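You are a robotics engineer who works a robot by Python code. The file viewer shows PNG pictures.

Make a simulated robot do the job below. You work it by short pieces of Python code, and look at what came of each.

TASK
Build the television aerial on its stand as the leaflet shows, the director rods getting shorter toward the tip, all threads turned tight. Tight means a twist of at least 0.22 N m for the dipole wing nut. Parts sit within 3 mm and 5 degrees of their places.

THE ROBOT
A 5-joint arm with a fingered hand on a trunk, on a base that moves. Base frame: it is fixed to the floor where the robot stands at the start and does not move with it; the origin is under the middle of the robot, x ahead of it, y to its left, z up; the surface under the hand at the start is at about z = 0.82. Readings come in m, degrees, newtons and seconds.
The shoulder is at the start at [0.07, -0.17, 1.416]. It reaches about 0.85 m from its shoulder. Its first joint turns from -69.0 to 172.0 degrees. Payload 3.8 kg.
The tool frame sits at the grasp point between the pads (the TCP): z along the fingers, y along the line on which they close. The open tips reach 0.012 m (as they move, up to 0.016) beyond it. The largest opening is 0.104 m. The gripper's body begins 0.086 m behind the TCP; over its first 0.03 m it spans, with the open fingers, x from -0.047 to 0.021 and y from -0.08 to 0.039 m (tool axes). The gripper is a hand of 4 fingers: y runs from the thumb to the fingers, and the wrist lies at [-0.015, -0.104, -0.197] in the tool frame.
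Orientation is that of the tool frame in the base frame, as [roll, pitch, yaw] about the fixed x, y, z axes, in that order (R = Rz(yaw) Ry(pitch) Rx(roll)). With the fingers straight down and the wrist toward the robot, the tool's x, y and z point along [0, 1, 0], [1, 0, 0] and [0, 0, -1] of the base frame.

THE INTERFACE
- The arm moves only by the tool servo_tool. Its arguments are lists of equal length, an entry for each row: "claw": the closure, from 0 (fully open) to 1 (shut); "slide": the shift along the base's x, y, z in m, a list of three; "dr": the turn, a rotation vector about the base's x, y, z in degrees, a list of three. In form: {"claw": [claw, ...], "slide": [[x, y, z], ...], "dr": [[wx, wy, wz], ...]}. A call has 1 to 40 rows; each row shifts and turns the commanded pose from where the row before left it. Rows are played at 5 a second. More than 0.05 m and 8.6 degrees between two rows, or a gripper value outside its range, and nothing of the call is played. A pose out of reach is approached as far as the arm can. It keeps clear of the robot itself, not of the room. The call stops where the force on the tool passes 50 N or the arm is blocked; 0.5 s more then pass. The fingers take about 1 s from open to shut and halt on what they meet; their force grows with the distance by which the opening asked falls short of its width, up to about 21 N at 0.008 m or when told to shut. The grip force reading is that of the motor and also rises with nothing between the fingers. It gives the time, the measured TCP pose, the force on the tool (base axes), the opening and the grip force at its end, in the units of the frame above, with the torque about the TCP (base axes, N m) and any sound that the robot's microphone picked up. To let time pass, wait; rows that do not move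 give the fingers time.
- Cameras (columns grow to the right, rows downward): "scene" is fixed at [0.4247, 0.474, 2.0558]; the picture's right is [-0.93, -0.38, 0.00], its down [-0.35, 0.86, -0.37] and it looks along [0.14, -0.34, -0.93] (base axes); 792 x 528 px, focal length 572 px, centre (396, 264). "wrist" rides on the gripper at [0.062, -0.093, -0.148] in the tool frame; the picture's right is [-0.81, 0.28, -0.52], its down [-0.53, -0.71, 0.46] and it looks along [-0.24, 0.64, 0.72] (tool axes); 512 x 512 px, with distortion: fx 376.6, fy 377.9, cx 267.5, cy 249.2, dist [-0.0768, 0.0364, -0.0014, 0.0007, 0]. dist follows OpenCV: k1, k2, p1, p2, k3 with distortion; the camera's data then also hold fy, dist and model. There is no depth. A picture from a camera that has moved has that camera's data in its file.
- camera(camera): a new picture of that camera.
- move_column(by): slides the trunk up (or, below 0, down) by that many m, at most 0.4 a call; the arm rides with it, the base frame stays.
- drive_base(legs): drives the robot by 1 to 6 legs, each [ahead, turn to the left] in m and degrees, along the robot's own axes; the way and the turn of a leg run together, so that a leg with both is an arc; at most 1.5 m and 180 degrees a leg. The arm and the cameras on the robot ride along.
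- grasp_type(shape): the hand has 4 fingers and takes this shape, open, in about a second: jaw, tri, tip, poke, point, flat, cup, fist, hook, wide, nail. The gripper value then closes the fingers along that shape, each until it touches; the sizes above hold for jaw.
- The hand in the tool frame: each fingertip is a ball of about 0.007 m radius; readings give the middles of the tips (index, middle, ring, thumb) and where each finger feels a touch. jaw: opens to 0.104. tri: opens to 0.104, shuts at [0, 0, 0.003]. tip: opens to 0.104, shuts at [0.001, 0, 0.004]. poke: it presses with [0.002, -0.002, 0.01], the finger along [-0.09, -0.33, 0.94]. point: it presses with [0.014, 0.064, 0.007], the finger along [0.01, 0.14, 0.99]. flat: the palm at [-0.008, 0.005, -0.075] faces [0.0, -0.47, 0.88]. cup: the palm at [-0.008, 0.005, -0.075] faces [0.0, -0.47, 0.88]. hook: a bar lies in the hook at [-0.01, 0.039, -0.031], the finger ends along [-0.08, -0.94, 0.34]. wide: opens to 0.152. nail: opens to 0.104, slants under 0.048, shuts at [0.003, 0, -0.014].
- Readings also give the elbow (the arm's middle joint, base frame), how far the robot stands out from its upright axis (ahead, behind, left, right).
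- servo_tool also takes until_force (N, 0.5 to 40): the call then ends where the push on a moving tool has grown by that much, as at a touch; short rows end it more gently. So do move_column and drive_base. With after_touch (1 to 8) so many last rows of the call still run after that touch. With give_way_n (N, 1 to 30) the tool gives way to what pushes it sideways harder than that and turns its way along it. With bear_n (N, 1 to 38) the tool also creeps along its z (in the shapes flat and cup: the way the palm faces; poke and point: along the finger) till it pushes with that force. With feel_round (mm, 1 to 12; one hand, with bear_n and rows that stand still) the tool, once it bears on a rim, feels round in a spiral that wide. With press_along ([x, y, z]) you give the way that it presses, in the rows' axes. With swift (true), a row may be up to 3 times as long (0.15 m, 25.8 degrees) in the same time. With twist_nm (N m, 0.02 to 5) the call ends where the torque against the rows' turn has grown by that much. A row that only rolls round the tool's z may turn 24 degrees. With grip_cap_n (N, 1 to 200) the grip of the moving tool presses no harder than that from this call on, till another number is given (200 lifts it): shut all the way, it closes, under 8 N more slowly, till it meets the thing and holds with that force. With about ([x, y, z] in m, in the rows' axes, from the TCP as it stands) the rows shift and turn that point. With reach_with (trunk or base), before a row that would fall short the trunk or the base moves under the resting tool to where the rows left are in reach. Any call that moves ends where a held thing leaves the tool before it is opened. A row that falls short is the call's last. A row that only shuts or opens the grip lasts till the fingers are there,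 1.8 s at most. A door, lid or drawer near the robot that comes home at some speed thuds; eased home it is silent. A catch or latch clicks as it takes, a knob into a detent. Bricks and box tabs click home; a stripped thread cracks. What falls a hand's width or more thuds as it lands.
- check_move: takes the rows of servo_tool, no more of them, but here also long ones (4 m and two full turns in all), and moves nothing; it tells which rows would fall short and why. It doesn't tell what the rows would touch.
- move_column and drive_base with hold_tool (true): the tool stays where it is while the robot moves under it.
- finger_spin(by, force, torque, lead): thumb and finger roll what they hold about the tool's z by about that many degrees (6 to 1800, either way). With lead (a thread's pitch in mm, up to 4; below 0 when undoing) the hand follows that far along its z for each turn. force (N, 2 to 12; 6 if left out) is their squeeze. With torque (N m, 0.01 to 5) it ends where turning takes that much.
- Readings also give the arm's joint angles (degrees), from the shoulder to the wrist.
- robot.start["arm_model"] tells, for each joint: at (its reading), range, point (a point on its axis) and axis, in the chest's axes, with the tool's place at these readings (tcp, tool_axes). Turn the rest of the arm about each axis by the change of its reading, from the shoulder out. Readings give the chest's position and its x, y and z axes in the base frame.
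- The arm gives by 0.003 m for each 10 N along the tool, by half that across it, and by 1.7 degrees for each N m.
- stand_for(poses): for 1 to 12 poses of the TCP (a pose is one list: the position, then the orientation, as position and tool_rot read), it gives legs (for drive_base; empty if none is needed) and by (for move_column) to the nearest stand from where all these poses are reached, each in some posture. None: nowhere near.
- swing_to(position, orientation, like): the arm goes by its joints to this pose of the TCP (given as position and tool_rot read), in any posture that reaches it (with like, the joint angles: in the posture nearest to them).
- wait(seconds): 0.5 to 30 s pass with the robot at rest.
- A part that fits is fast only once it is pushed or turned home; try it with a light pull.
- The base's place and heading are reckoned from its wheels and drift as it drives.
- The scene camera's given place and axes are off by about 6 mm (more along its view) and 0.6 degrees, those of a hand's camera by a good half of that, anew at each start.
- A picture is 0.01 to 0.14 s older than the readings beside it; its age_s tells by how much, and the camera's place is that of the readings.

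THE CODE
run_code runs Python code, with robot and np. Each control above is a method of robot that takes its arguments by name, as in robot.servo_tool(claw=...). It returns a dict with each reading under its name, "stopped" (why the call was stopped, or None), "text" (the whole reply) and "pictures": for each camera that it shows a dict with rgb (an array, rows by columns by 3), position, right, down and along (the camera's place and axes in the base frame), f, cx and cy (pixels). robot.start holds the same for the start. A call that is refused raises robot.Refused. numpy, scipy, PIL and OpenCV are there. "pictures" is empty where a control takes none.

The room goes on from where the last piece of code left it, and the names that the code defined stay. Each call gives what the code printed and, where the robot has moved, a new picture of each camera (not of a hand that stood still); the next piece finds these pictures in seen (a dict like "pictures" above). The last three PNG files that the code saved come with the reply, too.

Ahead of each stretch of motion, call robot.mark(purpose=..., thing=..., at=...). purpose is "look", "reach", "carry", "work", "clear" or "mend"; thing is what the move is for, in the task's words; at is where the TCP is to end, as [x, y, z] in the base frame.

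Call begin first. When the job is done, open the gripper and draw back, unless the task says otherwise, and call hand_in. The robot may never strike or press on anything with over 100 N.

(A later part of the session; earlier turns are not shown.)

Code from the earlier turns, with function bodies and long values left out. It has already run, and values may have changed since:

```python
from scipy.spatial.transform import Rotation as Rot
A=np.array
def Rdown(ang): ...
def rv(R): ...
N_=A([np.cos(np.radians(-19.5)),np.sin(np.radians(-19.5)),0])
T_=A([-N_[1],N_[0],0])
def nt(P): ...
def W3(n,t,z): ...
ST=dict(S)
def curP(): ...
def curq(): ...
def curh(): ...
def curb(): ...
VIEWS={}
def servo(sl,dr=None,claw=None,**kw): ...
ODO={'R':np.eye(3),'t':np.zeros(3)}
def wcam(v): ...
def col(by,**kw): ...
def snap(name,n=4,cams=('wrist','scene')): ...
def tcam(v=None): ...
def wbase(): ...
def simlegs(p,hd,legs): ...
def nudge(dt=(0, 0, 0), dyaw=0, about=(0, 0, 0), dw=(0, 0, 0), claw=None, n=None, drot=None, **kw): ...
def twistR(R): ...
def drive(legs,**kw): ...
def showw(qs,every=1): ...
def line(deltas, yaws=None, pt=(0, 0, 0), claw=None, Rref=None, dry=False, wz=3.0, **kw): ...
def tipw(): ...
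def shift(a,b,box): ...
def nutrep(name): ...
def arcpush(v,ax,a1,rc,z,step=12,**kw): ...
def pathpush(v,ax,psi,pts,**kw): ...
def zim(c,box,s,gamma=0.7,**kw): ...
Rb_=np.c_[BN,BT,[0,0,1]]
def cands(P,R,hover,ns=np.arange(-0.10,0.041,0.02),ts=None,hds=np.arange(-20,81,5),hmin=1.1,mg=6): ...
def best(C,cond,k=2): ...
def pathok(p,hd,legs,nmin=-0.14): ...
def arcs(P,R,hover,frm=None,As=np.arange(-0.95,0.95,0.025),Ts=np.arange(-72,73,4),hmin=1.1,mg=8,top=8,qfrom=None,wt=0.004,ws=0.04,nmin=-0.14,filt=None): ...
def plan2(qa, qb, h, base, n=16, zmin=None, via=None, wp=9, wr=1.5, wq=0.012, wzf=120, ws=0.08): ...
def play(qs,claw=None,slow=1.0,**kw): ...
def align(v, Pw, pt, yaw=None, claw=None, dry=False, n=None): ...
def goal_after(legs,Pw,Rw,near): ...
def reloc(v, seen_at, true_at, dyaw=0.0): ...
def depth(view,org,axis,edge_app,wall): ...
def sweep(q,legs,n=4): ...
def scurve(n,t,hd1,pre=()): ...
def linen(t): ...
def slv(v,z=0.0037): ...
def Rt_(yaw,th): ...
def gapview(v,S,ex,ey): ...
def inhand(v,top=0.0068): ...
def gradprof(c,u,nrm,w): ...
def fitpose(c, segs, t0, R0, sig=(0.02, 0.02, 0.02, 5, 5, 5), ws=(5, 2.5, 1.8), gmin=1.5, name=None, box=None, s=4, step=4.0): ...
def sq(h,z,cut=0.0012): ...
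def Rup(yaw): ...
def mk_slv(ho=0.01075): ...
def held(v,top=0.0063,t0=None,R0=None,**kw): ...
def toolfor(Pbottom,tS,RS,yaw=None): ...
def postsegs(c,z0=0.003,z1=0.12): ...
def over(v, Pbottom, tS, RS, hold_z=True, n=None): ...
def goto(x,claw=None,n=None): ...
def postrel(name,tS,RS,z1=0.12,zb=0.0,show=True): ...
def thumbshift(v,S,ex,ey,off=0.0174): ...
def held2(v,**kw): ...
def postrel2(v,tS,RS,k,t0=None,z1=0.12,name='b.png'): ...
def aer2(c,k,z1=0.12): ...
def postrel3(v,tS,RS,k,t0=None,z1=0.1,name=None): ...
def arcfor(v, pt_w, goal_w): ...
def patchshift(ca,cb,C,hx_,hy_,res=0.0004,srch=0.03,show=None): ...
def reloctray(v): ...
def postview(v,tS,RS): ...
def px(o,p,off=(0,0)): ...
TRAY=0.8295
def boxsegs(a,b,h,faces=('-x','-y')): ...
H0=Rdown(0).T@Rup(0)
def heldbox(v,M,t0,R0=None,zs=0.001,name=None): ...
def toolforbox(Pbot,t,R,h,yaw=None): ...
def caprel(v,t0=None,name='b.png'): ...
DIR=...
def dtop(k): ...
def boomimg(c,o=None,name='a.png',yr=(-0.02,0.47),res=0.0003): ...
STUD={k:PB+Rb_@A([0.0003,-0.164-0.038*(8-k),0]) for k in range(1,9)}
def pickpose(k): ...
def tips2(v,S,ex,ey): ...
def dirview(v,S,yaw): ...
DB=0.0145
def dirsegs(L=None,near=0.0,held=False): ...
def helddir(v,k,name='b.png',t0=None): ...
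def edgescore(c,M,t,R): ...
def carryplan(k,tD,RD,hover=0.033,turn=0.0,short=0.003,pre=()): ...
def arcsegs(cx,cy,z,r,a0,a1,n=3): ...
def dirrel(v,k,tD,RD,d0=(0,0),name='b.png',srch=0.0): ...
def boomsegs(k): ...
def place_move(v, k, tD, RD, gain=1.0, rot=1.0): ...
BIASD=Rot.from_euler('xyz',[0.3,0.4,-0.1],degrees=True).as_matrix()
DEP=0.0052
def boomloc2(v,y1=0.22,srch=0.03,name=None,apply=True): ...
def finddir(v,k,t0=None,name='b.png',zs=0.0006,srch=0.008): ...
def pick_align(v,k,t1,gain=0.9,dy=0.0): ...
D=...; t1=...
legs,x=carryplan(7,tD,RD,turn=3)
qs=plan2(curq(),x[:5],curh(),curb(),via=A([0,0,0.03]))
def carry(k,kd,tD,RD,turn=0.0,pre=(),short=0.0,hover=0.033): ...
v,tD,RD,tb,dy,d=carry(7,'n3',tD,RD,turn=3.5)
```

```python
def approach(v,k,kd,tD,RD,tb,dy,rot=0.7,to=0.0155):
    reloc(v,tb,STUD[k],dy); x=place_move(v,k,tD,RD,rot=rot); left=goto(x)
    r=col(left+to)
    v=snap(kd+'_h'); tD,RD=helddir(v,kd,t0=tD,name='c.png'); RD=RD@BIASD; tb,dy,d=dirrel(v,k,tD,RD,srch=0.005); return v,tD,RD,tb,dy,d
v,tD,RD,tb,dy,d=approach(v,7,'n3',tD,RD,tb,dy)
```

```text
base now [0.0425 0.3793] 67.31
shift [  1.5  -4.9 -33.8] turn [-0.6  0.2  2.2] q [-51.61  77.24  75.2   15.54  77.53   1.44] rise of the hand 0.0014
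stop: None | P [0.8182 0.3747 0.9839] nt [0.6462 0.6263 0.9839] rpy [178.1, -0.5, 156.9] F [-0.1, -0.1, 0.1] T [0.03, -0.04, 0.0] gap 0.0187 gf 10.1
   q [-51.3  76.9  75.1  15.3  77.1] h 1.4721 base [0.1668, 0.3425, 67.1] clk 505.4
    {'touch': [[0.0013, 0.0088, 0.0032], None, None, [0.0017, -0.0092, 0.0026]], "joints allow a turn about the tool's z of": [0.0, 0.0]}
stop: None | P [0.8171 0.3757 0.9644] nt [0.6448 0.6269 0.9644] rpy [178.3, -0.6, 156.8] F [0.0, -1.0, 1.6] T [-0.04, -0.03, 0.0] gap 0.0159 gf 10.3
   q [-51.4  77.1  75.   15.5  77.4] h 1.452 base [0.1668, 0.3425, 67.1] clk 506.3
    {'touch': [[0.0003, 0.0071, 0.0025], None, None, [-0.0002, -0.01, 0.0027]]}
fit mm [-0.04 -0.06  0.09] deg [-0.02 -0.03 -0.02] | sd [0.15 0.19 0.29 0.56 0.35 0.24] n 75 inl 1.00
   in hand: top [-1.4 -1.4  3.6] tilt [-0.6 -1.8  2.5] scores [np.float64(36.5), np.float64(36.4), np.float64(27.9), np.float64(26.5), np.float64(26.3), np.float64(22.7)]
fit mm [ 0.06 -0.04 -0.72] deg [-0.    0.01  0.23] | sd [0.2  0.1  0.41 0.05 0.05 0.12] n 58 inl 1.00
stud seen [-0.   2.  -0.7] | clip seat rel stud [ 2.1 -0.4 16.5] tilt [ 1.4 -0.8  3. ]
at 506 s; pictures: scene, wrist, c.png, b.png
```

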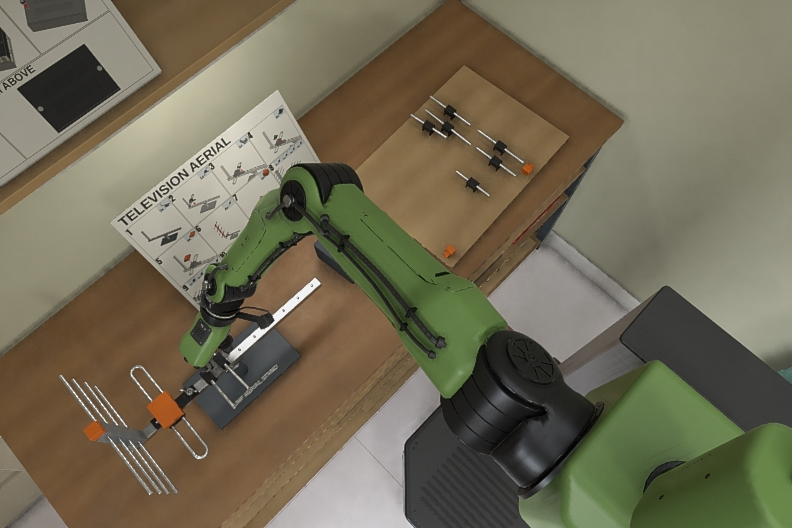

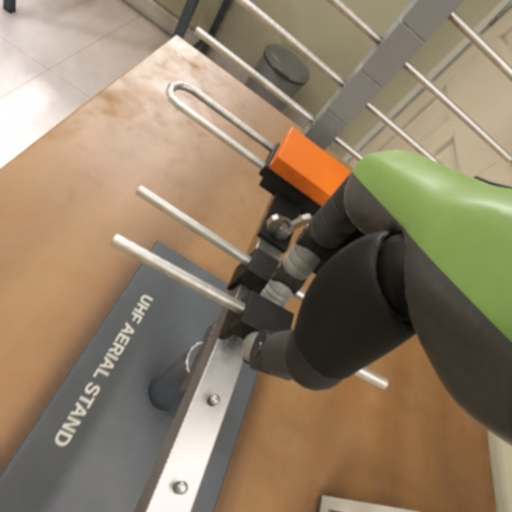

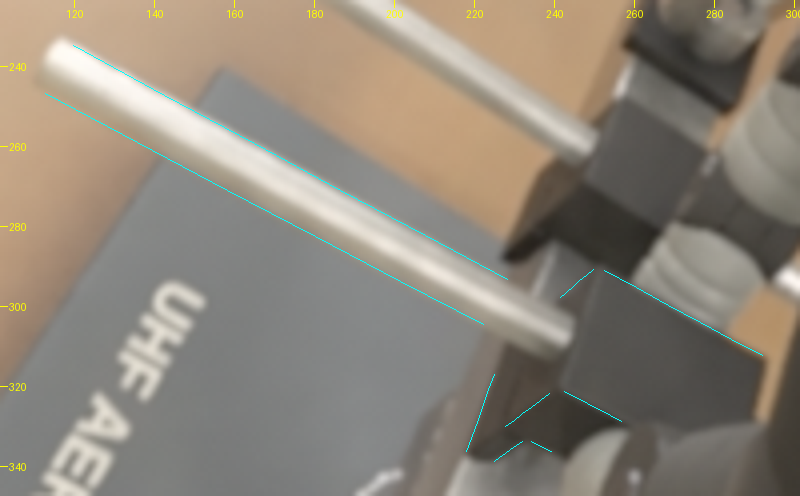

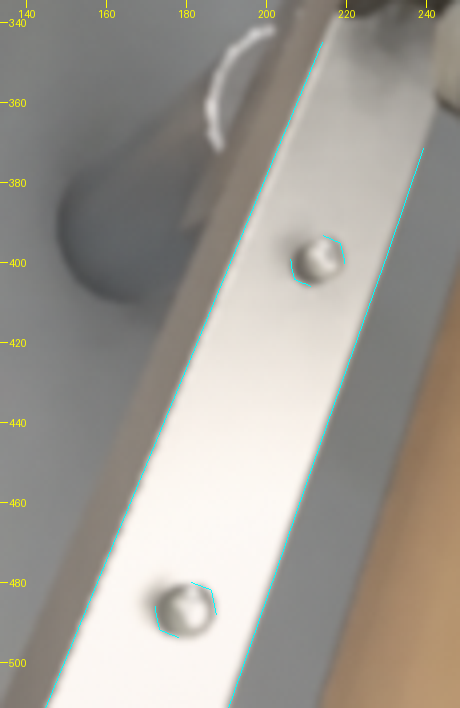

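```python
def trim(v,k,kd,tD,RD,d,dyaw=0.0,dz=-0.002,gain=0.85):
    pt=tD+RD@A([0,0,-DB]); dl=ODO['R'].T@(Rb_@A([-d[0]*gain,-d[1]*gain,0])+A([0,0,dz]))
    r=line([dl*s for s in (0.5,1)],yaws=[dyaw/2,dyaw],pt=pt)
    v=snap(kd+'_i'); tD,RD=helddir(v,kd,t0=tD,name='c.png'); RD=RD@BIASD; tb,dy,d=dirrel(v,k,tD,RD,srch=0.005); return v,tD,RD,tb,dy,d
v,tD,RD,tb,dy,d=trim(v,7,'n3',tD,RD,d,dyaw=-1.5)
```

```text
yaw/lean [(np.float64(66.8), np.float64(1.8)), (np.float64(66.1), np.float64(1.8)), (np.float64(65.3), np.float64(1.7)), (np.float64(65.3), np.float64(1.7))] max dq 0.9
stop: None | P [0.8144 0.3737 0.9609] nt [0.6429 0.6241 0.9609] rpy [178.6, -1.0, 155.5] F [0.2, -0.1, -0.6] T [0.04, -0.01, -0.01] gap 0.0159 gf 9.6
   q [-51.6  76.9  75.8  14.1  78.5] h 1.4519 base [0.1668, 0.3425, 67.1] clk 507.0
    {'touch': [[-0.0003, 0.0076, 0.004], None, None, [-0.0001, -0.0099, 0.0034]], "joints allow a turn about the tool's z of": [0.0, 0.0]}
fit mm [-0.03 -0.05  0.08] deg [-0.02 -0.03 -0.02] | sd [0.14 0.19 0.29 0.53 0.34 0.24] n 75 inl 1.00
   in hand: top [-1.6 -1.6  3.9] tilt [-0.9 -2.   2.4] scores [np.float64(36.8), np.float64(36.8), np.float64(30.1), np.float64(26.5), np.float64(25.4), np.float64(24.1)]
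fit mm [ 0.05 -0.17 -0.7 ] deg [-0.    0.01  0.1 ] | sd [0.2  0.1  0.41 0.05 0.05 0.12] n 58 inl 1.00
stud seen [ 0.6  1.1 -0.7] | clip seat rel stud [-0.1 -1.7 13.7] tilt [ 0.8 -0.7  1.5]
at 507 s; pictures: scene, wrist, c.png, b.png
```

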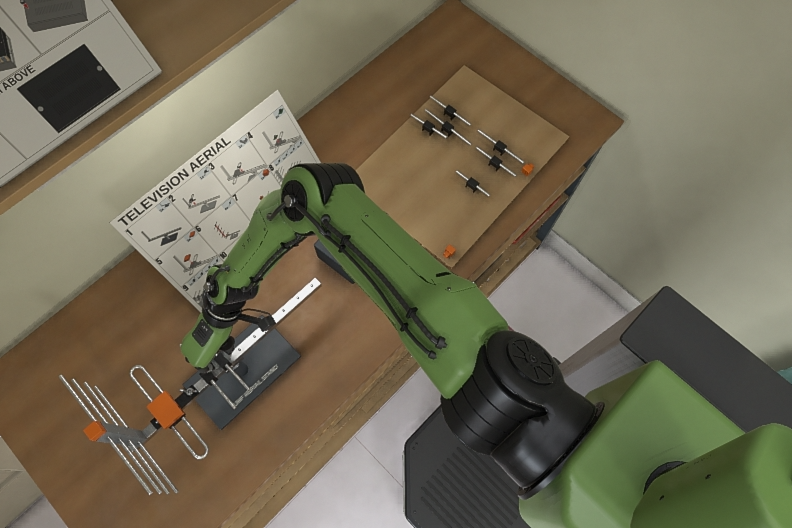

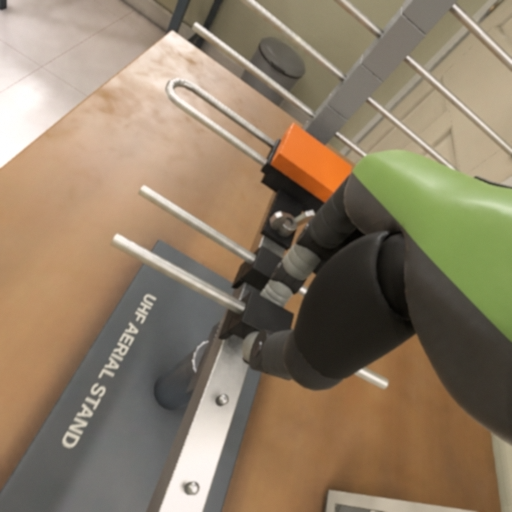

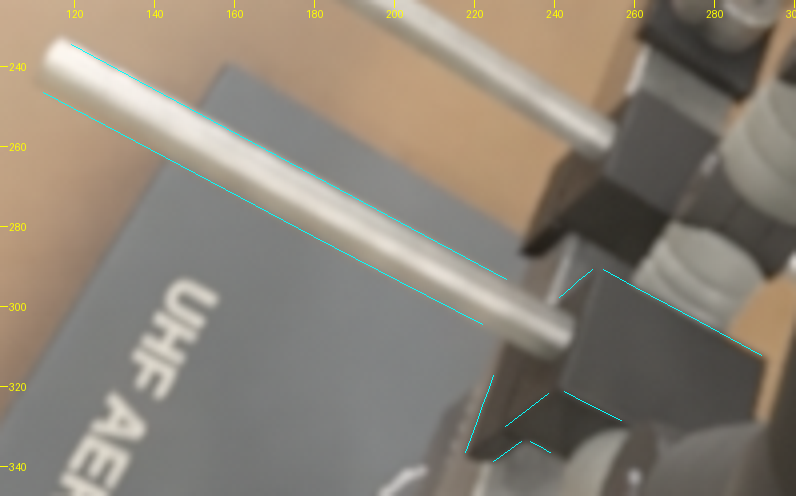

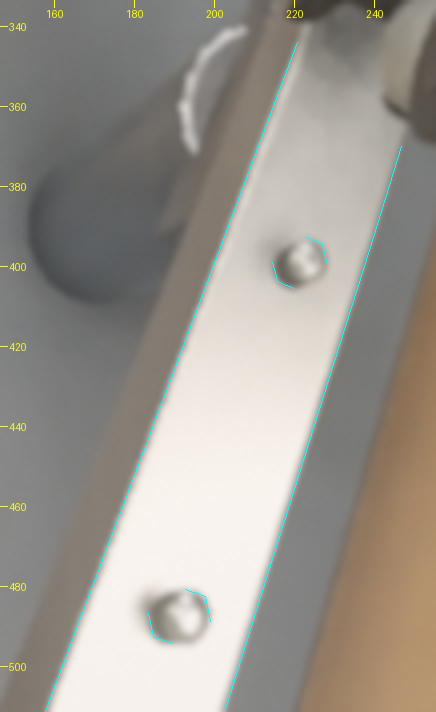

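```python
def helddir(v,k,name='b.png',t0=None,top=None):
    import io,contextlib
    M=dirsegs(DIR[k][3],near=-0.004,held=True); res=[]; top=TOPH.get(k,0.003) if top is None else top; t0=H0@A([0,0,top])
    for dx in (-0.0015,0,0.0015):
      for rx in (-3,0,3):
        for yz in (-3,0,3):
            buf=io.StringIO()
            with contextlib.redirect_stdout(buf): t,R=fitpose(tcam(v),M,t0+A([dx,0,0]),H0@Rot.from_euler('xyz',[rx,0,yz],degrees=True).as_matrix(),sig=(0.02,0.02,0.0001,6,6,6),ws=(4,2,1.5),step=2)
            res.append((edgescore(tcam(v),M,t,R),t,R))
    res.sort(key=lambda z:-z[0])
    with contextlib.redirect_stdout(buf): t,R=fitpose(tcam(v),M,res[0][1],res[0][2],sig=(0.02,0.02,0.0001,6,6,6),ws=(1.5,),step=2,name=name)
    print('   in hand: top',(H0.T@t*1000).round(1),'tilt',np.degrees(rv(H0.T@R)).round(1),'scores',[round(float(z[0]),1) for z in res[::5]]); return t,R
TOPH={'n3':0.0032}
def look(k,kd,tag):
    v=snap(kd+'_'+tag); tD,RD=helddir(v,kd,name='c.png'); RD=RD@BIASD; tb,dy,d=dirrel(v,k,tD,RD,srch=0.005,name=None); return v,tD,RD,tb,dy,d
r=col(-0.015,until_force=4); print(r.get('heard'))
v,tD,RD,tb,dy,d=look(7,'n3','j')
```

```text
stop: the force on the tool changed by as much as was asked; the commanded pose is now the measured one | P [0.8161 0.3748 0.9489] nt [0.6442 0.6257 0.9489] rpy [178.6, -1.1, 155.5] F [-1.6, 0.0, 3.5] T [-0.06, -0.01, 0.0] gap 0.0169 gf 10.1
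   q [-51.6  77.2  75.7  14.3  78.7] h 1.4383 base [0.1668, 0.3425, 67.1] clk 508.6
    {'touch': [[0.001, 0.0078, 0.0028], None, None, [-0.0001, -0.0097, 0.0033]], 'heard': 'snap'}
snap
   in hand: top [-1.3 -1.1  3.3] tilt [-1.1 -1.1  1.8] scores [38.8, 38.6, 31.8, 31.6, 27.1, 25.3]
fit mm [ 0.62 -0.14 -0.88] deg [-0.    0.01  0.04] | sd [0.2  0.09 0.36 0.05 0.05 0.12] n 58 inl 1.00
stud seen [-0.2  1.9 -0.9] | clip seat rel stud [-0.2  0.   1.7] tilt [0.5 0.3 1. ]
at 509 s; pictures: scene, wrist, c.png
```

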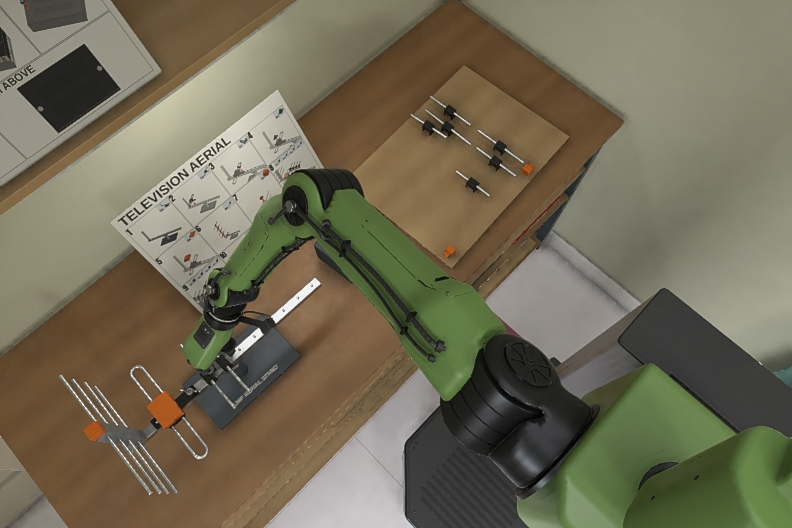

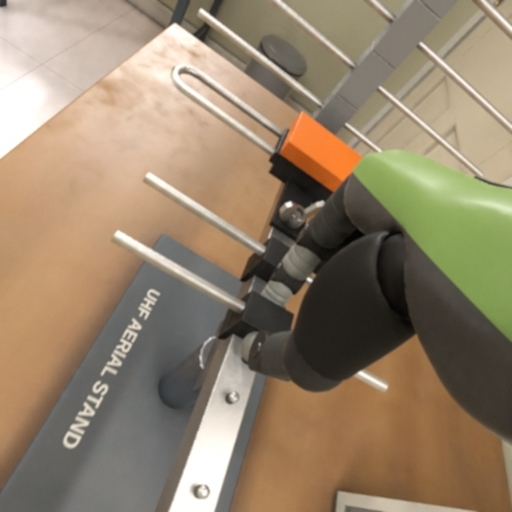

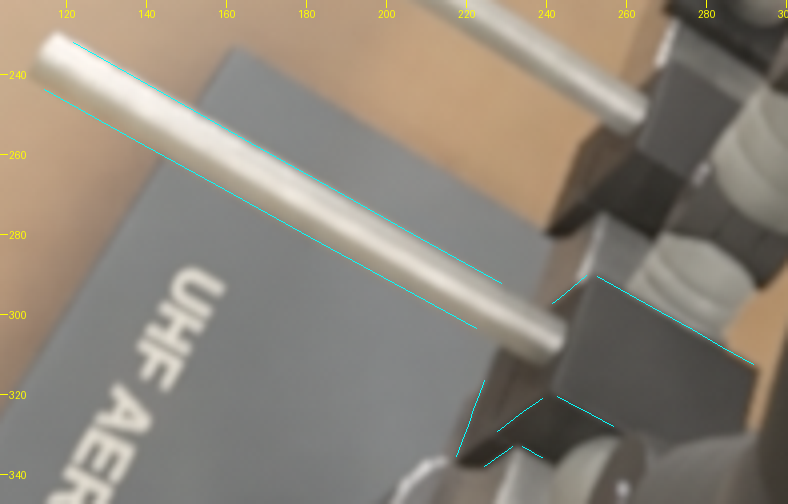

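```python
def letgo(v,k,tb,dy,thing,up=0.03):
    reloc(v,tb,STUD[k],dy); robot.mark(purpose='clear',thing=thing,at=(curP()+[0,0,up]).tolist())
    servo([[0,0,0]]*3,claw=[0.80]*3); print(ST['fingertips'],ST['touch']); col(up)
letgo(v,7,tb,dy,'second director rod',up=0.032)
v=snap('n3_up')
Pg,Rw=pickpose('f3')
for lg in ([[-0.42,0],[-0.045,-12]],[[-0.40,1],[-0.065,-12]],[[-0.465,-14]]):
    p1,h1=simlegs(*wbase(),lg); print(lg,nt(p1)[:2].round(3),round(h1,1),goal_after(lg,Pg,Rw,[-55,70,45,50,60]).round(3))
sweep(curq(),[[-0.40,1],[-0.065,-12]])
```

```text
base now [0.0424 0.3819] 67.23
stop: None | P [0.8164 0.3746 0.9487] nt [0.6445 0.6256 0.9487] rpy [178.7, -1.1, 155.5] F [-0.2, -0.1, 0.7] T [0.0, -0.02, 0.03] gap 0.0195 gf 0.1
   q [-51.6  77.2  75.7  14.3  78.8] h 1.4382 base [0.1668, 0.3425, 67.1] clk 510.2
    {'mean force': [-0.57, -0.09, 1.71], 'touch': [[0.0012, 0.0079, 0.0027], None, None, [0.0008, -0.012, 0.0043]], "joints allow a turn about the tool's z of": [0.0, 0.0]}
[[0.0005, 0.0139, 0.0021], [-0.0078, -0.0031, -0.0577], [-0.025, -0.0053, -0.0661], [-0.0003, -0.0184, 0.0037]] [[0.0012, 0.0079, 0.0027], None, None, [0.0008, -0.012, 0.0043]]
stop: None | P [0.8165 0.3742 0.9811] nt [0.6448 0.6253 0.9811] rpy [178.6, -1.1, 155.5] F [0.2, -0.1, -0.8] T [-0.02, 0.04, 0.0] gap 0.0223 gf 0.0
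   q [-51.6  77.2  75.8  14.2  78.7] h 1.469 base [0.1668, 0.3425, 67.1] clk 511.3
[[-0.42, 0], [-0.045, -12]] [ 0.01  -0.082] 55.2 [-56.422  72.479  41.85   56.803  61.23    1.31 ]
[[-0.4, 1], [-0.065, -12]] [ 0.013 -0.082] 56.2 [-56.324  71.1    40.996  57.1    60.677   1.315]
[[-0.465, -14]] [-0.041 -0.074] 53.2 [-55.623  80.626  29.056  70.5    67.8     1.223]
sweep [[0.637, 0.637, 0.982], [0.631, 0.539, 0.982], [0.625, 0.442, 0.982], [0.619, 0.345, 0.982], [0.613, 0.247, 0.982], [0.613, 0.247, 0.982], [0.625, 0.2, 0.982], [0.635, 0.152, 0.982], [0.642, 0.103, 0.982], [0.646, 0.054, 0.982]]
at 511 s; pictures: scene, wrist
```

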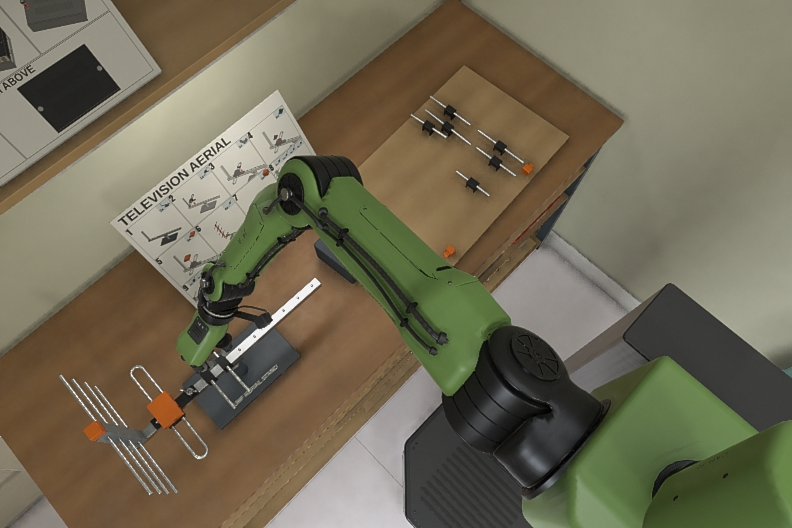

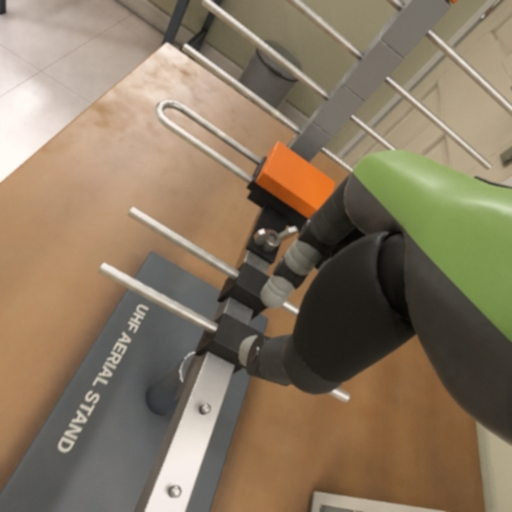

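```python
robot.mark(purpose='reach',thing='third director rod',at=Pg.tolist())
r=drive([[-0.40,1],[-0.065,-12]])
v=snap('f3_a')
```

```text
stop: None | P [ 0.6196 -0.1932  0.9817] nt [0.6486 0.0247 0.9817] rpy [178.7, -1.0, 144.1] F [0.1, 0.0, 0.5] T [0.0, -0.03, 0.03] gap 0.0232 gf 0.1
   q [-51.7  77.3  75.8  14.3  78.8] h 1.4697 base [-0.022, -0.0999, 55.5] clk 515.2
   base by wheels [ 0.0133 -0.0961] hd 55.7 | by command [ 0.0129 -0.0818] hd 56.2
at 515 s; pictures: scene, wrist
```

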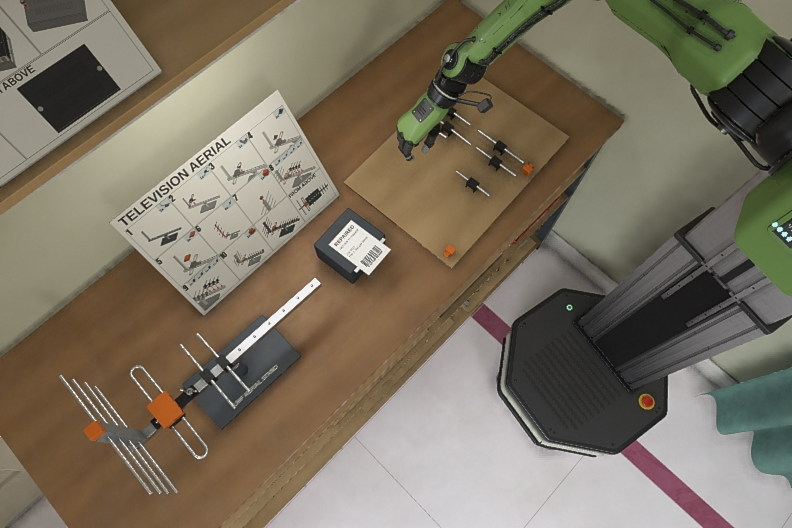

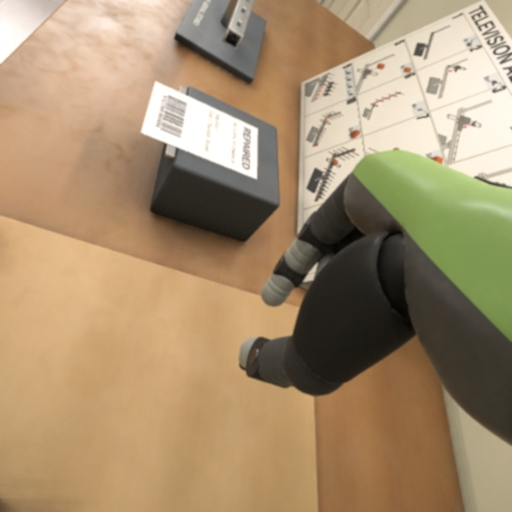

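```python
def trayedges(v,n0=0.783,t0=0.145,yaw=70.5,tr=(-0.14,-0.03),nr=(-0.26,-0.06),srch=0.02,name=None):
    c=wcam(v); E1=[((0,a,0),(0,a+0.02,0)) for a in np.arange(tr[0],tr[1]-0.019,0.02)]; E2=[((a,0,0),(a+0.02,0,0)) for a in np.arange(nr[0],nr[1]-0.019,0.02)]
    C=W3(n0,t0,TRAY); G=np.arange(-srch,srch+1e-9,0.001)
    _,y,a=max((edgescore(c,E2,C+T_*y,Rup(yaw+a)),y,a) for y in G for a in np.arange(-1.5,1.51,0.5)); _,x=max((edgescore(c,E1,C+T_*y+N_*x,Rup(yaw+a)),x) for x in G)
    t,R=fitpose(c,E1+E2,C+N_*x+T_*y,Rup(yaw+a),sig=(0.02,0.02,0.0001,0.02,0.02,1),ws=(2,1.5),name=name); yw=twistR(R@Rup(0).T@Rdown(0))[0]; print(nt(t).round(4),round(yw,2)); return t,yw
TC,TY=trayedges(VIEWS['f1_d'],tr=(-0.33,-0.25),nr=(-0.2,-0.04),name='c.png')
t_,yw=trayedges(v,*nt(TC)[:2],TY,tr=(-0.15,-0.09),nr=(-0.26,-0.06),name='b.png')
```

```text
fit mm [0.   0.12 0.  ] deg [ 0.    0.   -0.09] | sd [20.    0.44  0.1   0.02  0.02  0.17] n 43 inl 1.00
[0.802  0.1471 0.8295] 70.91
fit mm [-0.2  -0.02 -0.  ] deg [-0.    0.    0.12] | sd [0.23 0.25 0.1  0.02 0.02 0.08] n 66 inl 1.00
[0.7878 0.1571 0.8295] 71.03
at 515 s; pictures: c.png, b.png
```

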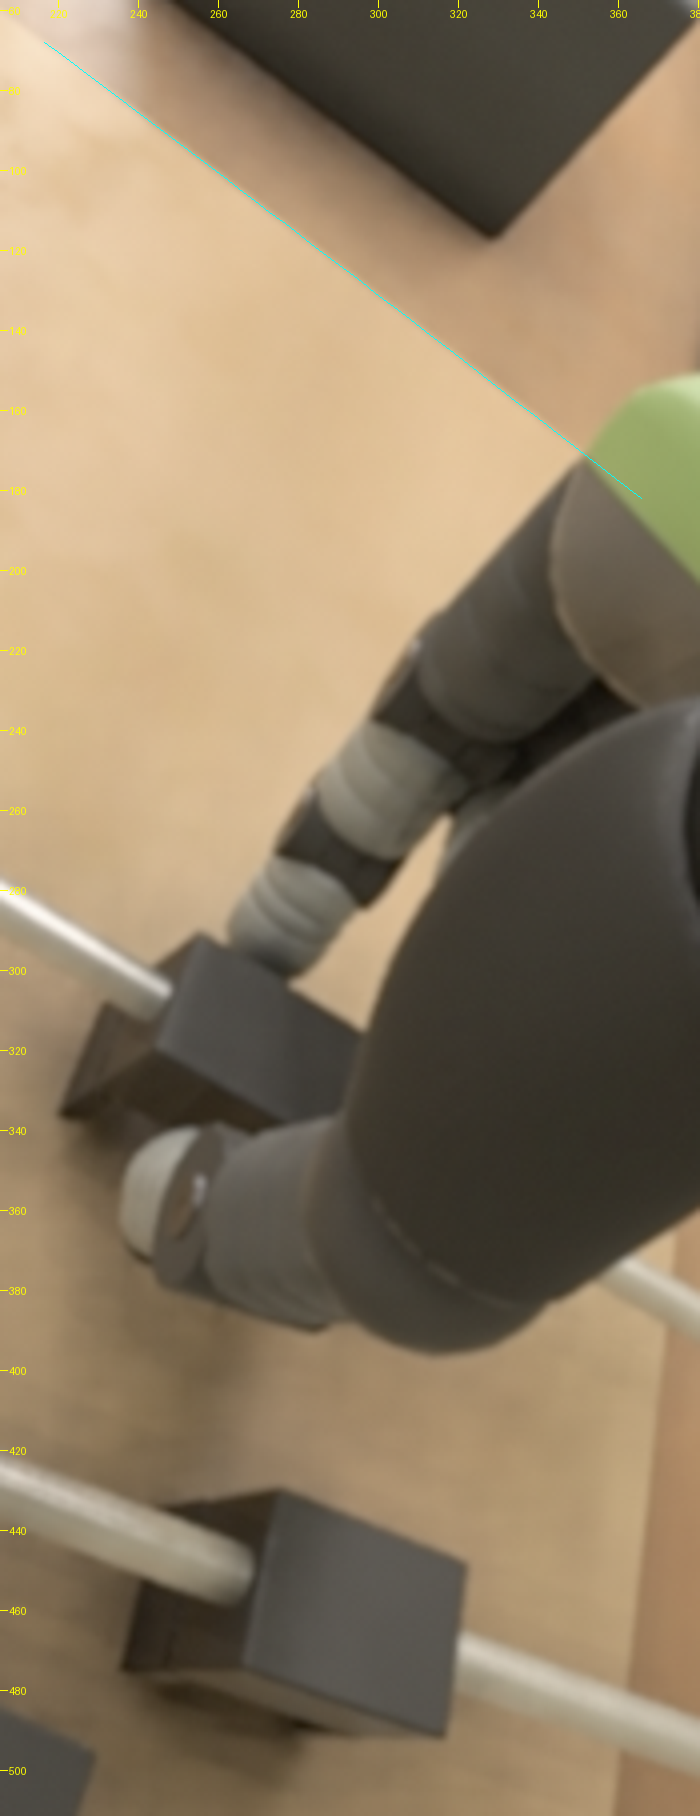

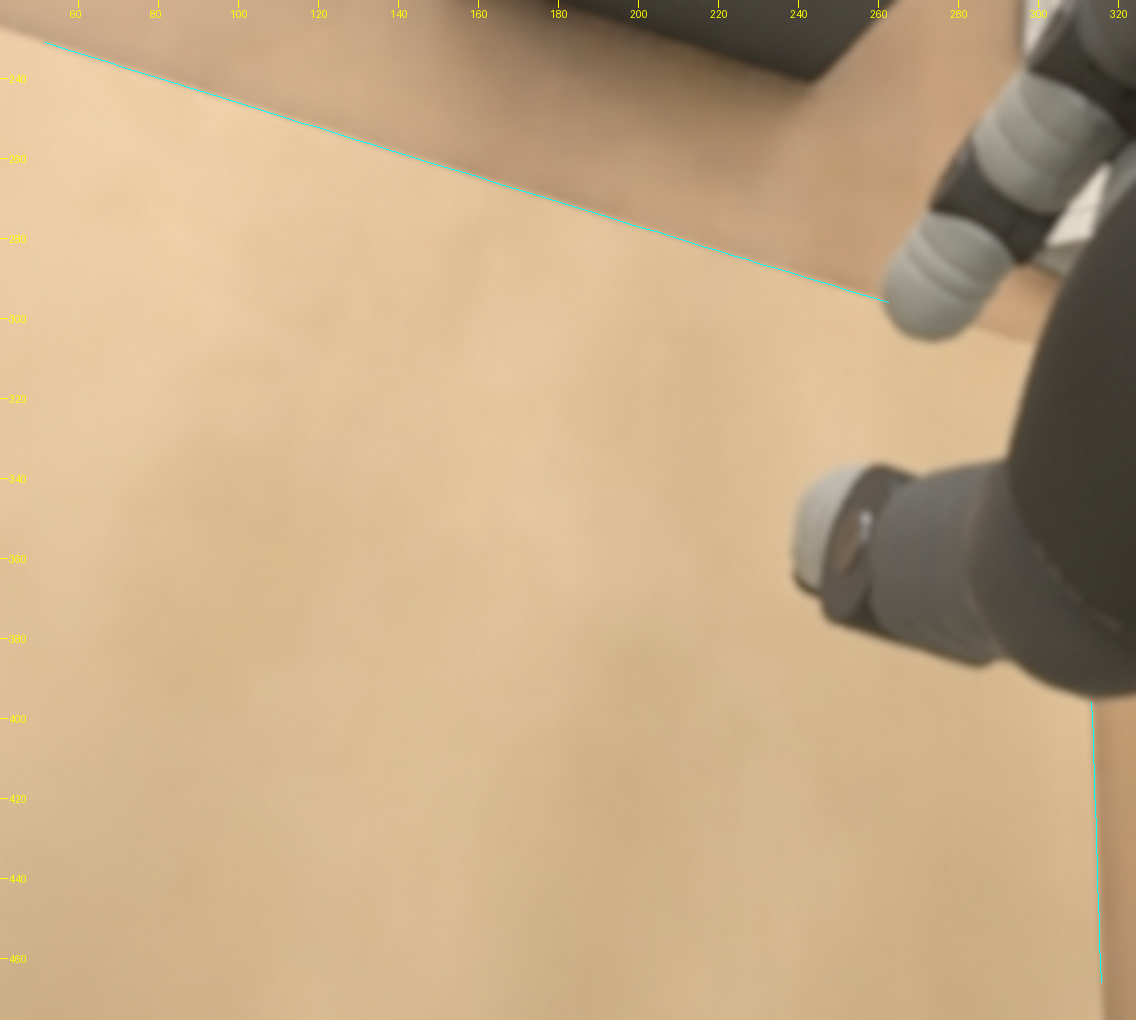

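```python
TC,TY=trayedges(VIEWS['f1_d'],tr=(-0.235,-0.19),nr=(-0.2,-0.06))
TC2,TY2=trayedges(VIEWS['n3_d'],tr=(-0.25,-0.19),nr=(-0.25,-0.12))
reloc(v,t_,TC,yw-TY)
x=goal_after([],Pg,Rw,[-55,70,45,50,60]); print(x,curh())
r=play(plan2(curq(),x[:5],curh(),curb(),zmin=0.93),claw=0.775)
v=snap('f3_b0'); t1,R1=finddir(v,'f3',srch=0.01); D=tips2(v,t1,N_,T_)
```

```text
fit mm [0.01 0.43 0.  ] deg [-0.   -0.    0.08] | sd [0.65 0.44 0.1  0.02 0.02 0.17] n 56 inl 1.00
[0.792  0.1474 0.8295] 71.08
fit mm [0.13 1.03 0.  ] deg [ 0.   -0.    0.24] | sd [1.31 1.21 0.1  0.02 0.02 0.34] n 36 inl 0.92
[0.7871 0.149  0.8295] 71.74
base now [ 0.0173 -0.0921] 56.28
[-56.2975  71.1735  43.5241  54.537   60.7943   1.3215] 1.4697
stop: None | P [ 0.6008 -0.3734  1.0021] nt [ 0.691  -0.1514  1.0021] rpy [179.9, -0.2, 157.8] F [-0.3, 0.6, -0.4] T [-0.03, 0.0, -0.02] gap 0.0245 gf 0.0
   q [-56.3  71.2  43.5  54.7  60.9] h 1.4692 base [-0.0219, -0.0998, 55.5] clk 517.9
    {"joints allow a turn about the tool's z of": [0.0, 0.0]}
fit mm [-0.23  0.   -0.08] deg [-0.    0.    0.51] | sd [0.19 0.24 0.59 0.05 0.05 0.75] n 19 inl 1.00
seen [ 0.8  0.  -0.1] yaw 69.5
index, thumb rel top [[-0.0, 17.1, 142.9], [-0.9, -20.6, 143.5]] yaw/lean [69.   0.2]
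at 518 s; pictures: scene, wrist, b.png
```

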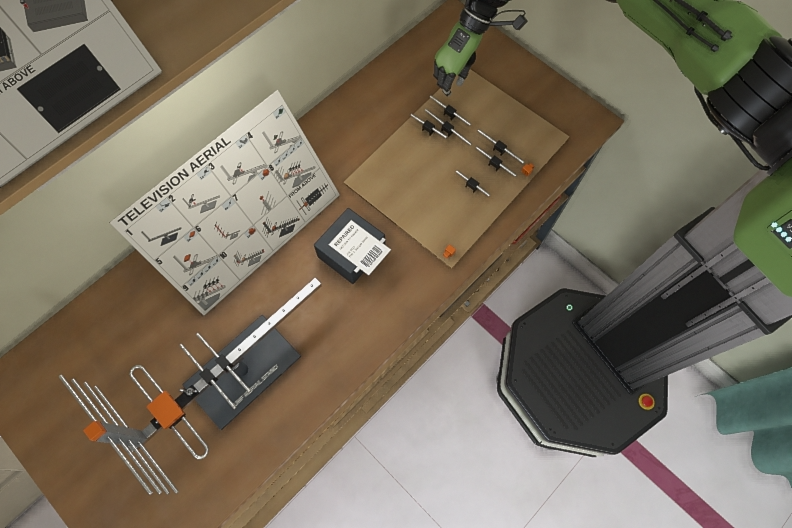

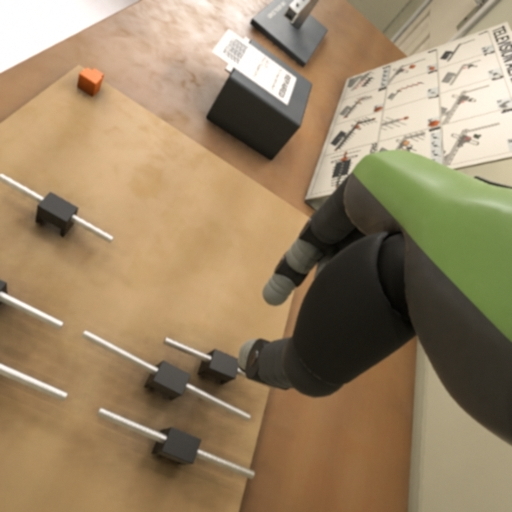

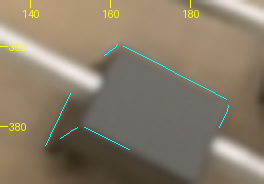

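```python
reloc(v,t1,dtop('f3'))
r=col(-D[:,2].mean()+0.012)
v=snap('f3_b'); t1,R1=finddir(v,'f3',srch=0.004,name=None); D=dirview(v,t1,69.2)
```

```text
base now [ 0.016  -0.0909] 56.27
stop: None | P [ 0.6009 -0.371   0.8724] nt [ 0.6903 -0.1491  0.8724] rpy [180.0, -0.1, 157.8] F [-0.9, 0.4, 0.2] T [-0.01, 0.01, 0.01] gap 0.0245 gf 0.1
   q [-56.3  71.2  43.6  54.5  61. ] h 1.3382 base [-0.0219, -0.0998, 55.5] clk 519.9
fit mm [-0.44  0.33 -0.08] deg [-0.    0.   -0.02] | sd [0.2  0.32 0.52 0.05 0.05 0.51] n 24 inl 1.00
seen [-0.4 -0.7 -0.1] yaw 69.0
index, thumb rel top [[0.6, 17.9, 12.0], [0.5, -19.8, 12.6]] yaw/lean [68.9  0.1]
at 520 s; pictures: scene, wrist, a.png
```

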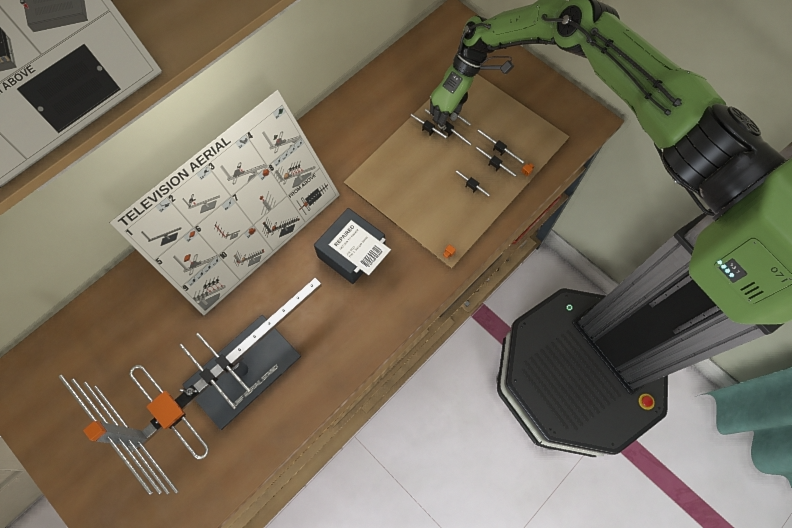

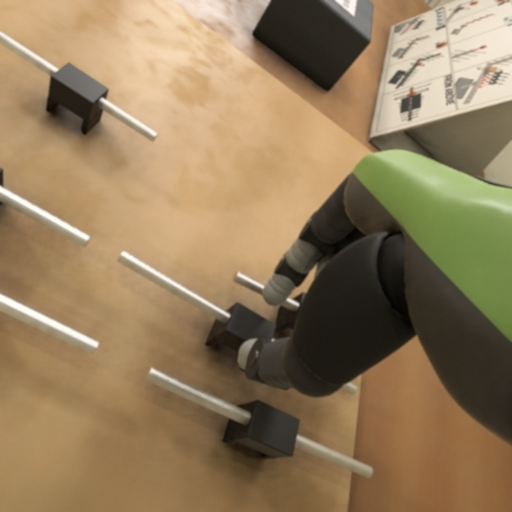

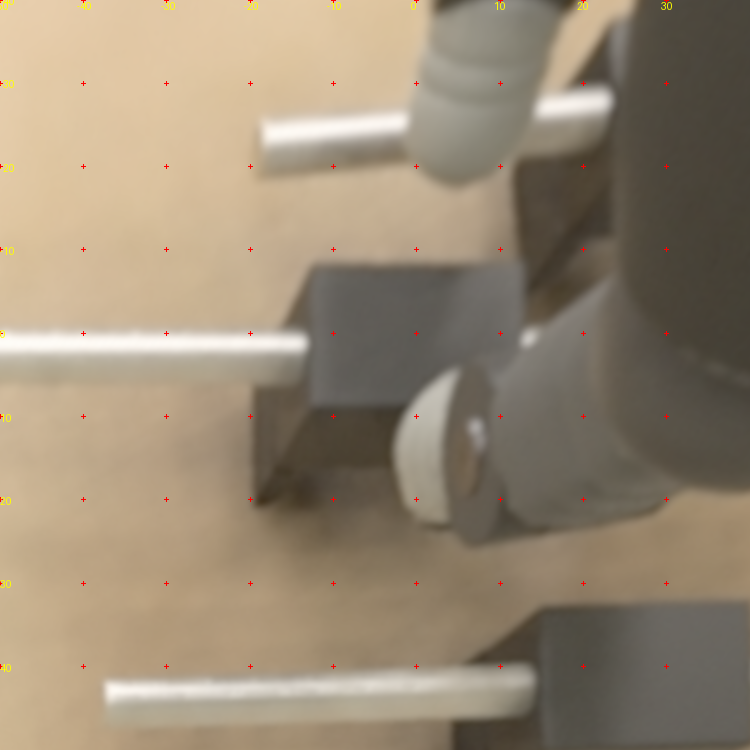

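```python
r=servo([[0,0,0]]*2,claw=[0.808]*2); v=snap('f3_c'); t1,R1=finddir(v,'f3',t1,srch=0.003,name=None); D=tips2(v,t1,N_,T_)
r=col(-D[:,2].mean()-DEP+0.0005,until_force=3)
v=snap('f3_d'); t1,R1=finddir(v,'f3',t1,srch=0.003,name=None); D=dirview(v,t1,69.2)
```

```text
stop: None | P [ 0.6012 -0.3707  0.8703] nt [ 0.6905 -0.1488  0.8703] rpy [179.9, -0.1, 157.8] F [0.1, 0.0, -0.1] T [0.0, -0.02, -0.01] gap 0.0196 gf 0.1
   q [-56.2  71.2  43.6  54.4  60.9] h 1.3382 base [-0.0219, -0.0998, 55.5] clk 520.9
    {'mean force': [0.05, 0.17, -0.34], "joints allow a turn about the tool's z of": [0.0, 0.0]}
fit mm [ 0.14 -0.08 -0.03] deg [-0.    0.    0.11] | sd [0.2  0.33 0.53 0.05 0.05 0.51] n 24 inl 1.00
seen [ 0.7 -0.7 -0.1] yaw 69.1
index, thumb rel top [[-0.9, 15.9, 11.8], [-1.0, -17.7, 12.6]] yaw/lean [68.8  0.1]
stop: None | P [ 0.6009 -0.3723  0.8548] nt [ 0.6907 -0.1504  0.8548] rpy [179.9, -0.1, 158.0] F [-0.1, 0.4, 0.4] T [0.0, -0.01, -0.03] gap 0.0195 gf 0.0
   q [-56.2  71.2  43.5  54.6  60.9] h 1.3216 base [-0.0219, -0.0998, 55.5] clk 522.5
fit mm [-0.44 -0.21  0.06] deg [-0.    0.   -0.13] | sd [0.21 0.34 0.5  0.05 0.05 0.49] n 24 inl 1.00
seen [ 1.3  1.1 -0.1] yaw 68.9
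index, thumb rel top [[-1.7, 15.4, -5.1], [-1.0, -18.3, -4.3]] yaw/lean [68.8  0.1]
at 522 s; pictures: scene, wrist, a.png
```

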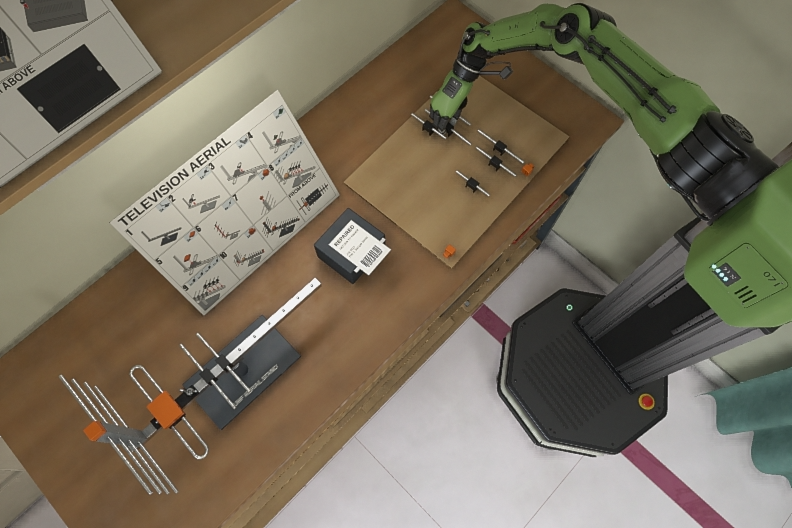

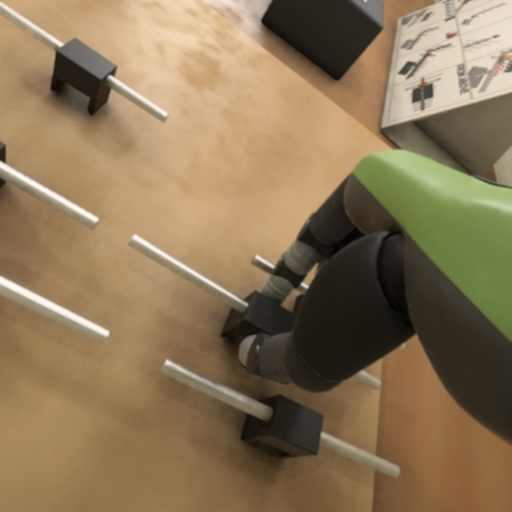

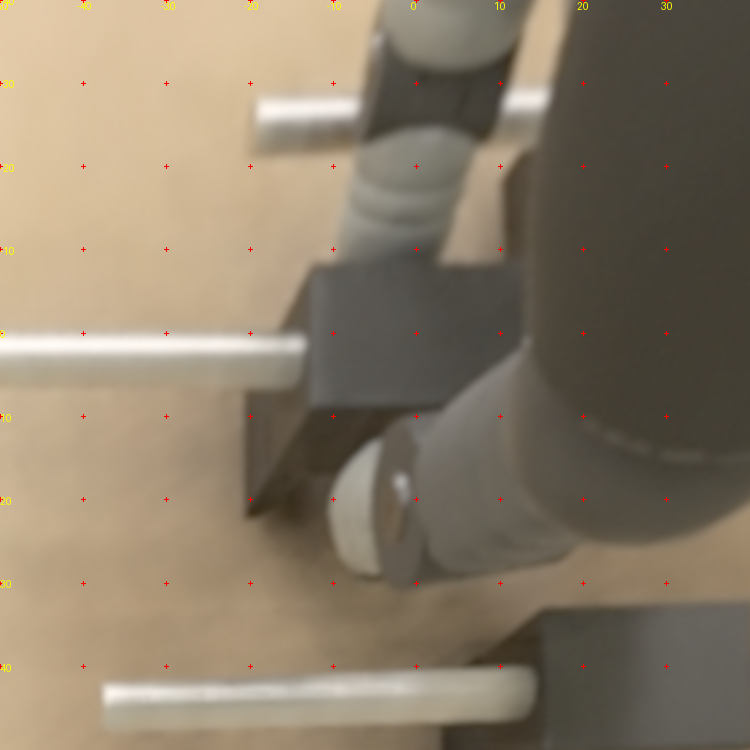

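```python
def grab_dir(k,kd,D,thing,up=0.042):
    TOPH[kd]=-D[:,2].mean()-0.003+0.0004
    servo([[0,0,0]]*3,claw=[0.87,1,1],grip_cap_n=10)
    robot.mark(purpose='carry',thing=thing,at=(STUD[k]+[0,0,0.013]).tolist())
    col(up); print(ST['fingertips'],ST['touch'])
    v=snap(kd+'_f'); tD,RD=helddir(v,kd); return v,tD,RD@BIASD
v,tD,RD=grab_dir(6,'f3',D,'third director rod')
legs,x=carryplan(6,tD,RD,turn=0,pre=[[0.06,11.5]]); sweep(x,legs)
showw(plan2(curq(),x[:5],curh(),curb(),via=A([0,0,0.03])),2)
```

```text
stop: None | P [ 0.6007 -0.3722  0.8547] nt [ 0.6905 -0.1503  0.8547] rpy [179.9, -0.1, 158.0] F [-0.2, 0.1, -0.2] T [-0.01, 0.01, 0.0] gap 0.0182 gf 10.1
   q [-56.3  71.2  43.6  54.5  60.9] h 1.3217 base [-0.0219, -0.0998, 55.5] clk 524.0
    {'mean force': [-0.2, 0.01, -0.18], 'touch': [[0.0013, 0.0099, 0.0031], None, None, [0.0, -0.0083, 0.0019]], "joints allow a turn about the tool's z of": [0.0, 0.0]}
stop: None | P [ 0.6001 -0.3721  0.8968] nt [ 0.6899 -0.1504  0.8968] rpy [180.0, -0.1, 158.0] F [-0.8, -0.3, 0.1] T [0.02, -0.03, -0.03] gap 0.0182 gf 9.6
   q [-56.3  71.1  43.8  54.3  60.8] h 1.3638 base [-0.0219, -0.0998, 55.5] clk 524.9
    {'touch': [[0.0011, 0.0101, 0.0031], None, None, [-0.0002, -0.0076, 0.002]]}
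[[0.0014, 0.0148, 0.0026], [-0.0094, -0.0026, -0.059], [-0.0242, -0.0056, -0.0651], [-0.0001, -0.0141, 0.0023]] [[0.0011, 0.0101, 0.0031], None, None, [-0.0002, -0.0076, 0.002]]
   in hand: top [0.2 1.  2.1] tilt [-2.7 -0.6  1.9] scores [43.1, 43.1, 43.0, 43.0, 33.8, 28.2]
[[0.06, 11.5], [0.224, 0.0]] [-50.922  99.83   78.238  10.104 102.192   1.364] base [0.035 0.19 ] 67.8
sweep [[0.683, 0.181, 0.984], [0.671, 0.229, 0.984], [0.658, 0.276, 0.984], [0.642, 0.323, 0.984], [0.624, 0.368, 0.984], [0.624, 0.368, 0.984], [0.626, 0.424, 0.984], [0.629, 0.48, 0.984], [0.632, 0.536, 0.984], [0.634, 0.592, 0.984]]
[-56.  71.  44.  54.  61.] tcp [ 0.693 -0.13   0.895] yaw 69 lean 0 knuckle [ 0.694 -0.08   0.935] cam [ 0.629 -0.222  1.043]
[-56.  75.  48.  52.  64.] tcp [ 0.694 -0.091  0.904] yaw 70 lean 1 knuckle [ 0.695 -0.041  0.944] cam [ 0.635 -0.185  1.052]
[-56.  78.  52.  49.  67.] tcp [ 0.694 -0.052  0.913] yaw 71 lean 2 knuckle [ 0.695 -0.002  0.954] cam [ 0.639 -0.147  1.062]
[-55.  81.  56.  45.  71.] tcp [ 0.694 -0.012  0.922] yaw 71 lean 3 knuckle [0.696 0.038 0.963] cam [ 0.639 -0.108  1.071]
[-54.  85.  60.  40.  76.] tcp [0.693 0.028 0.931] yaw 69 lean 3 knuckle [0.696 0.077 0.972] cam [ 0.636 -0.067  1.08 ]
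[-53.  88.  64.  34.  81.] tcp [0.692 0.068 0.941] yaw 67 lean 3 knuckle [0.697 0.117 0.982] cam [ 0.63  -0.024  1.09 ]
[-52.  91.  69.  27.  87.] tcp [0.689 0.107 0.953] yaw 63 lean 2 knuckle [0.697 0.155 0.994] cam [0.62  0.019 1.101]
[-51.  95.  74.  19.  95.] tcp [0.687 0.145 0.967] yaw 58 lean 2 knuckle [0.698 0.192 1.008] cam [0.608 0.063 1.114]
[-51. 100.  78.  10. 102.] tcp [0.683 0.181 0.984] yaw 53 lean 2 knuckle [0.697 0.228 1.026] cam [0.595 0.105 1.128]
at 525 s; pictures: scene, wrist, b.png
```

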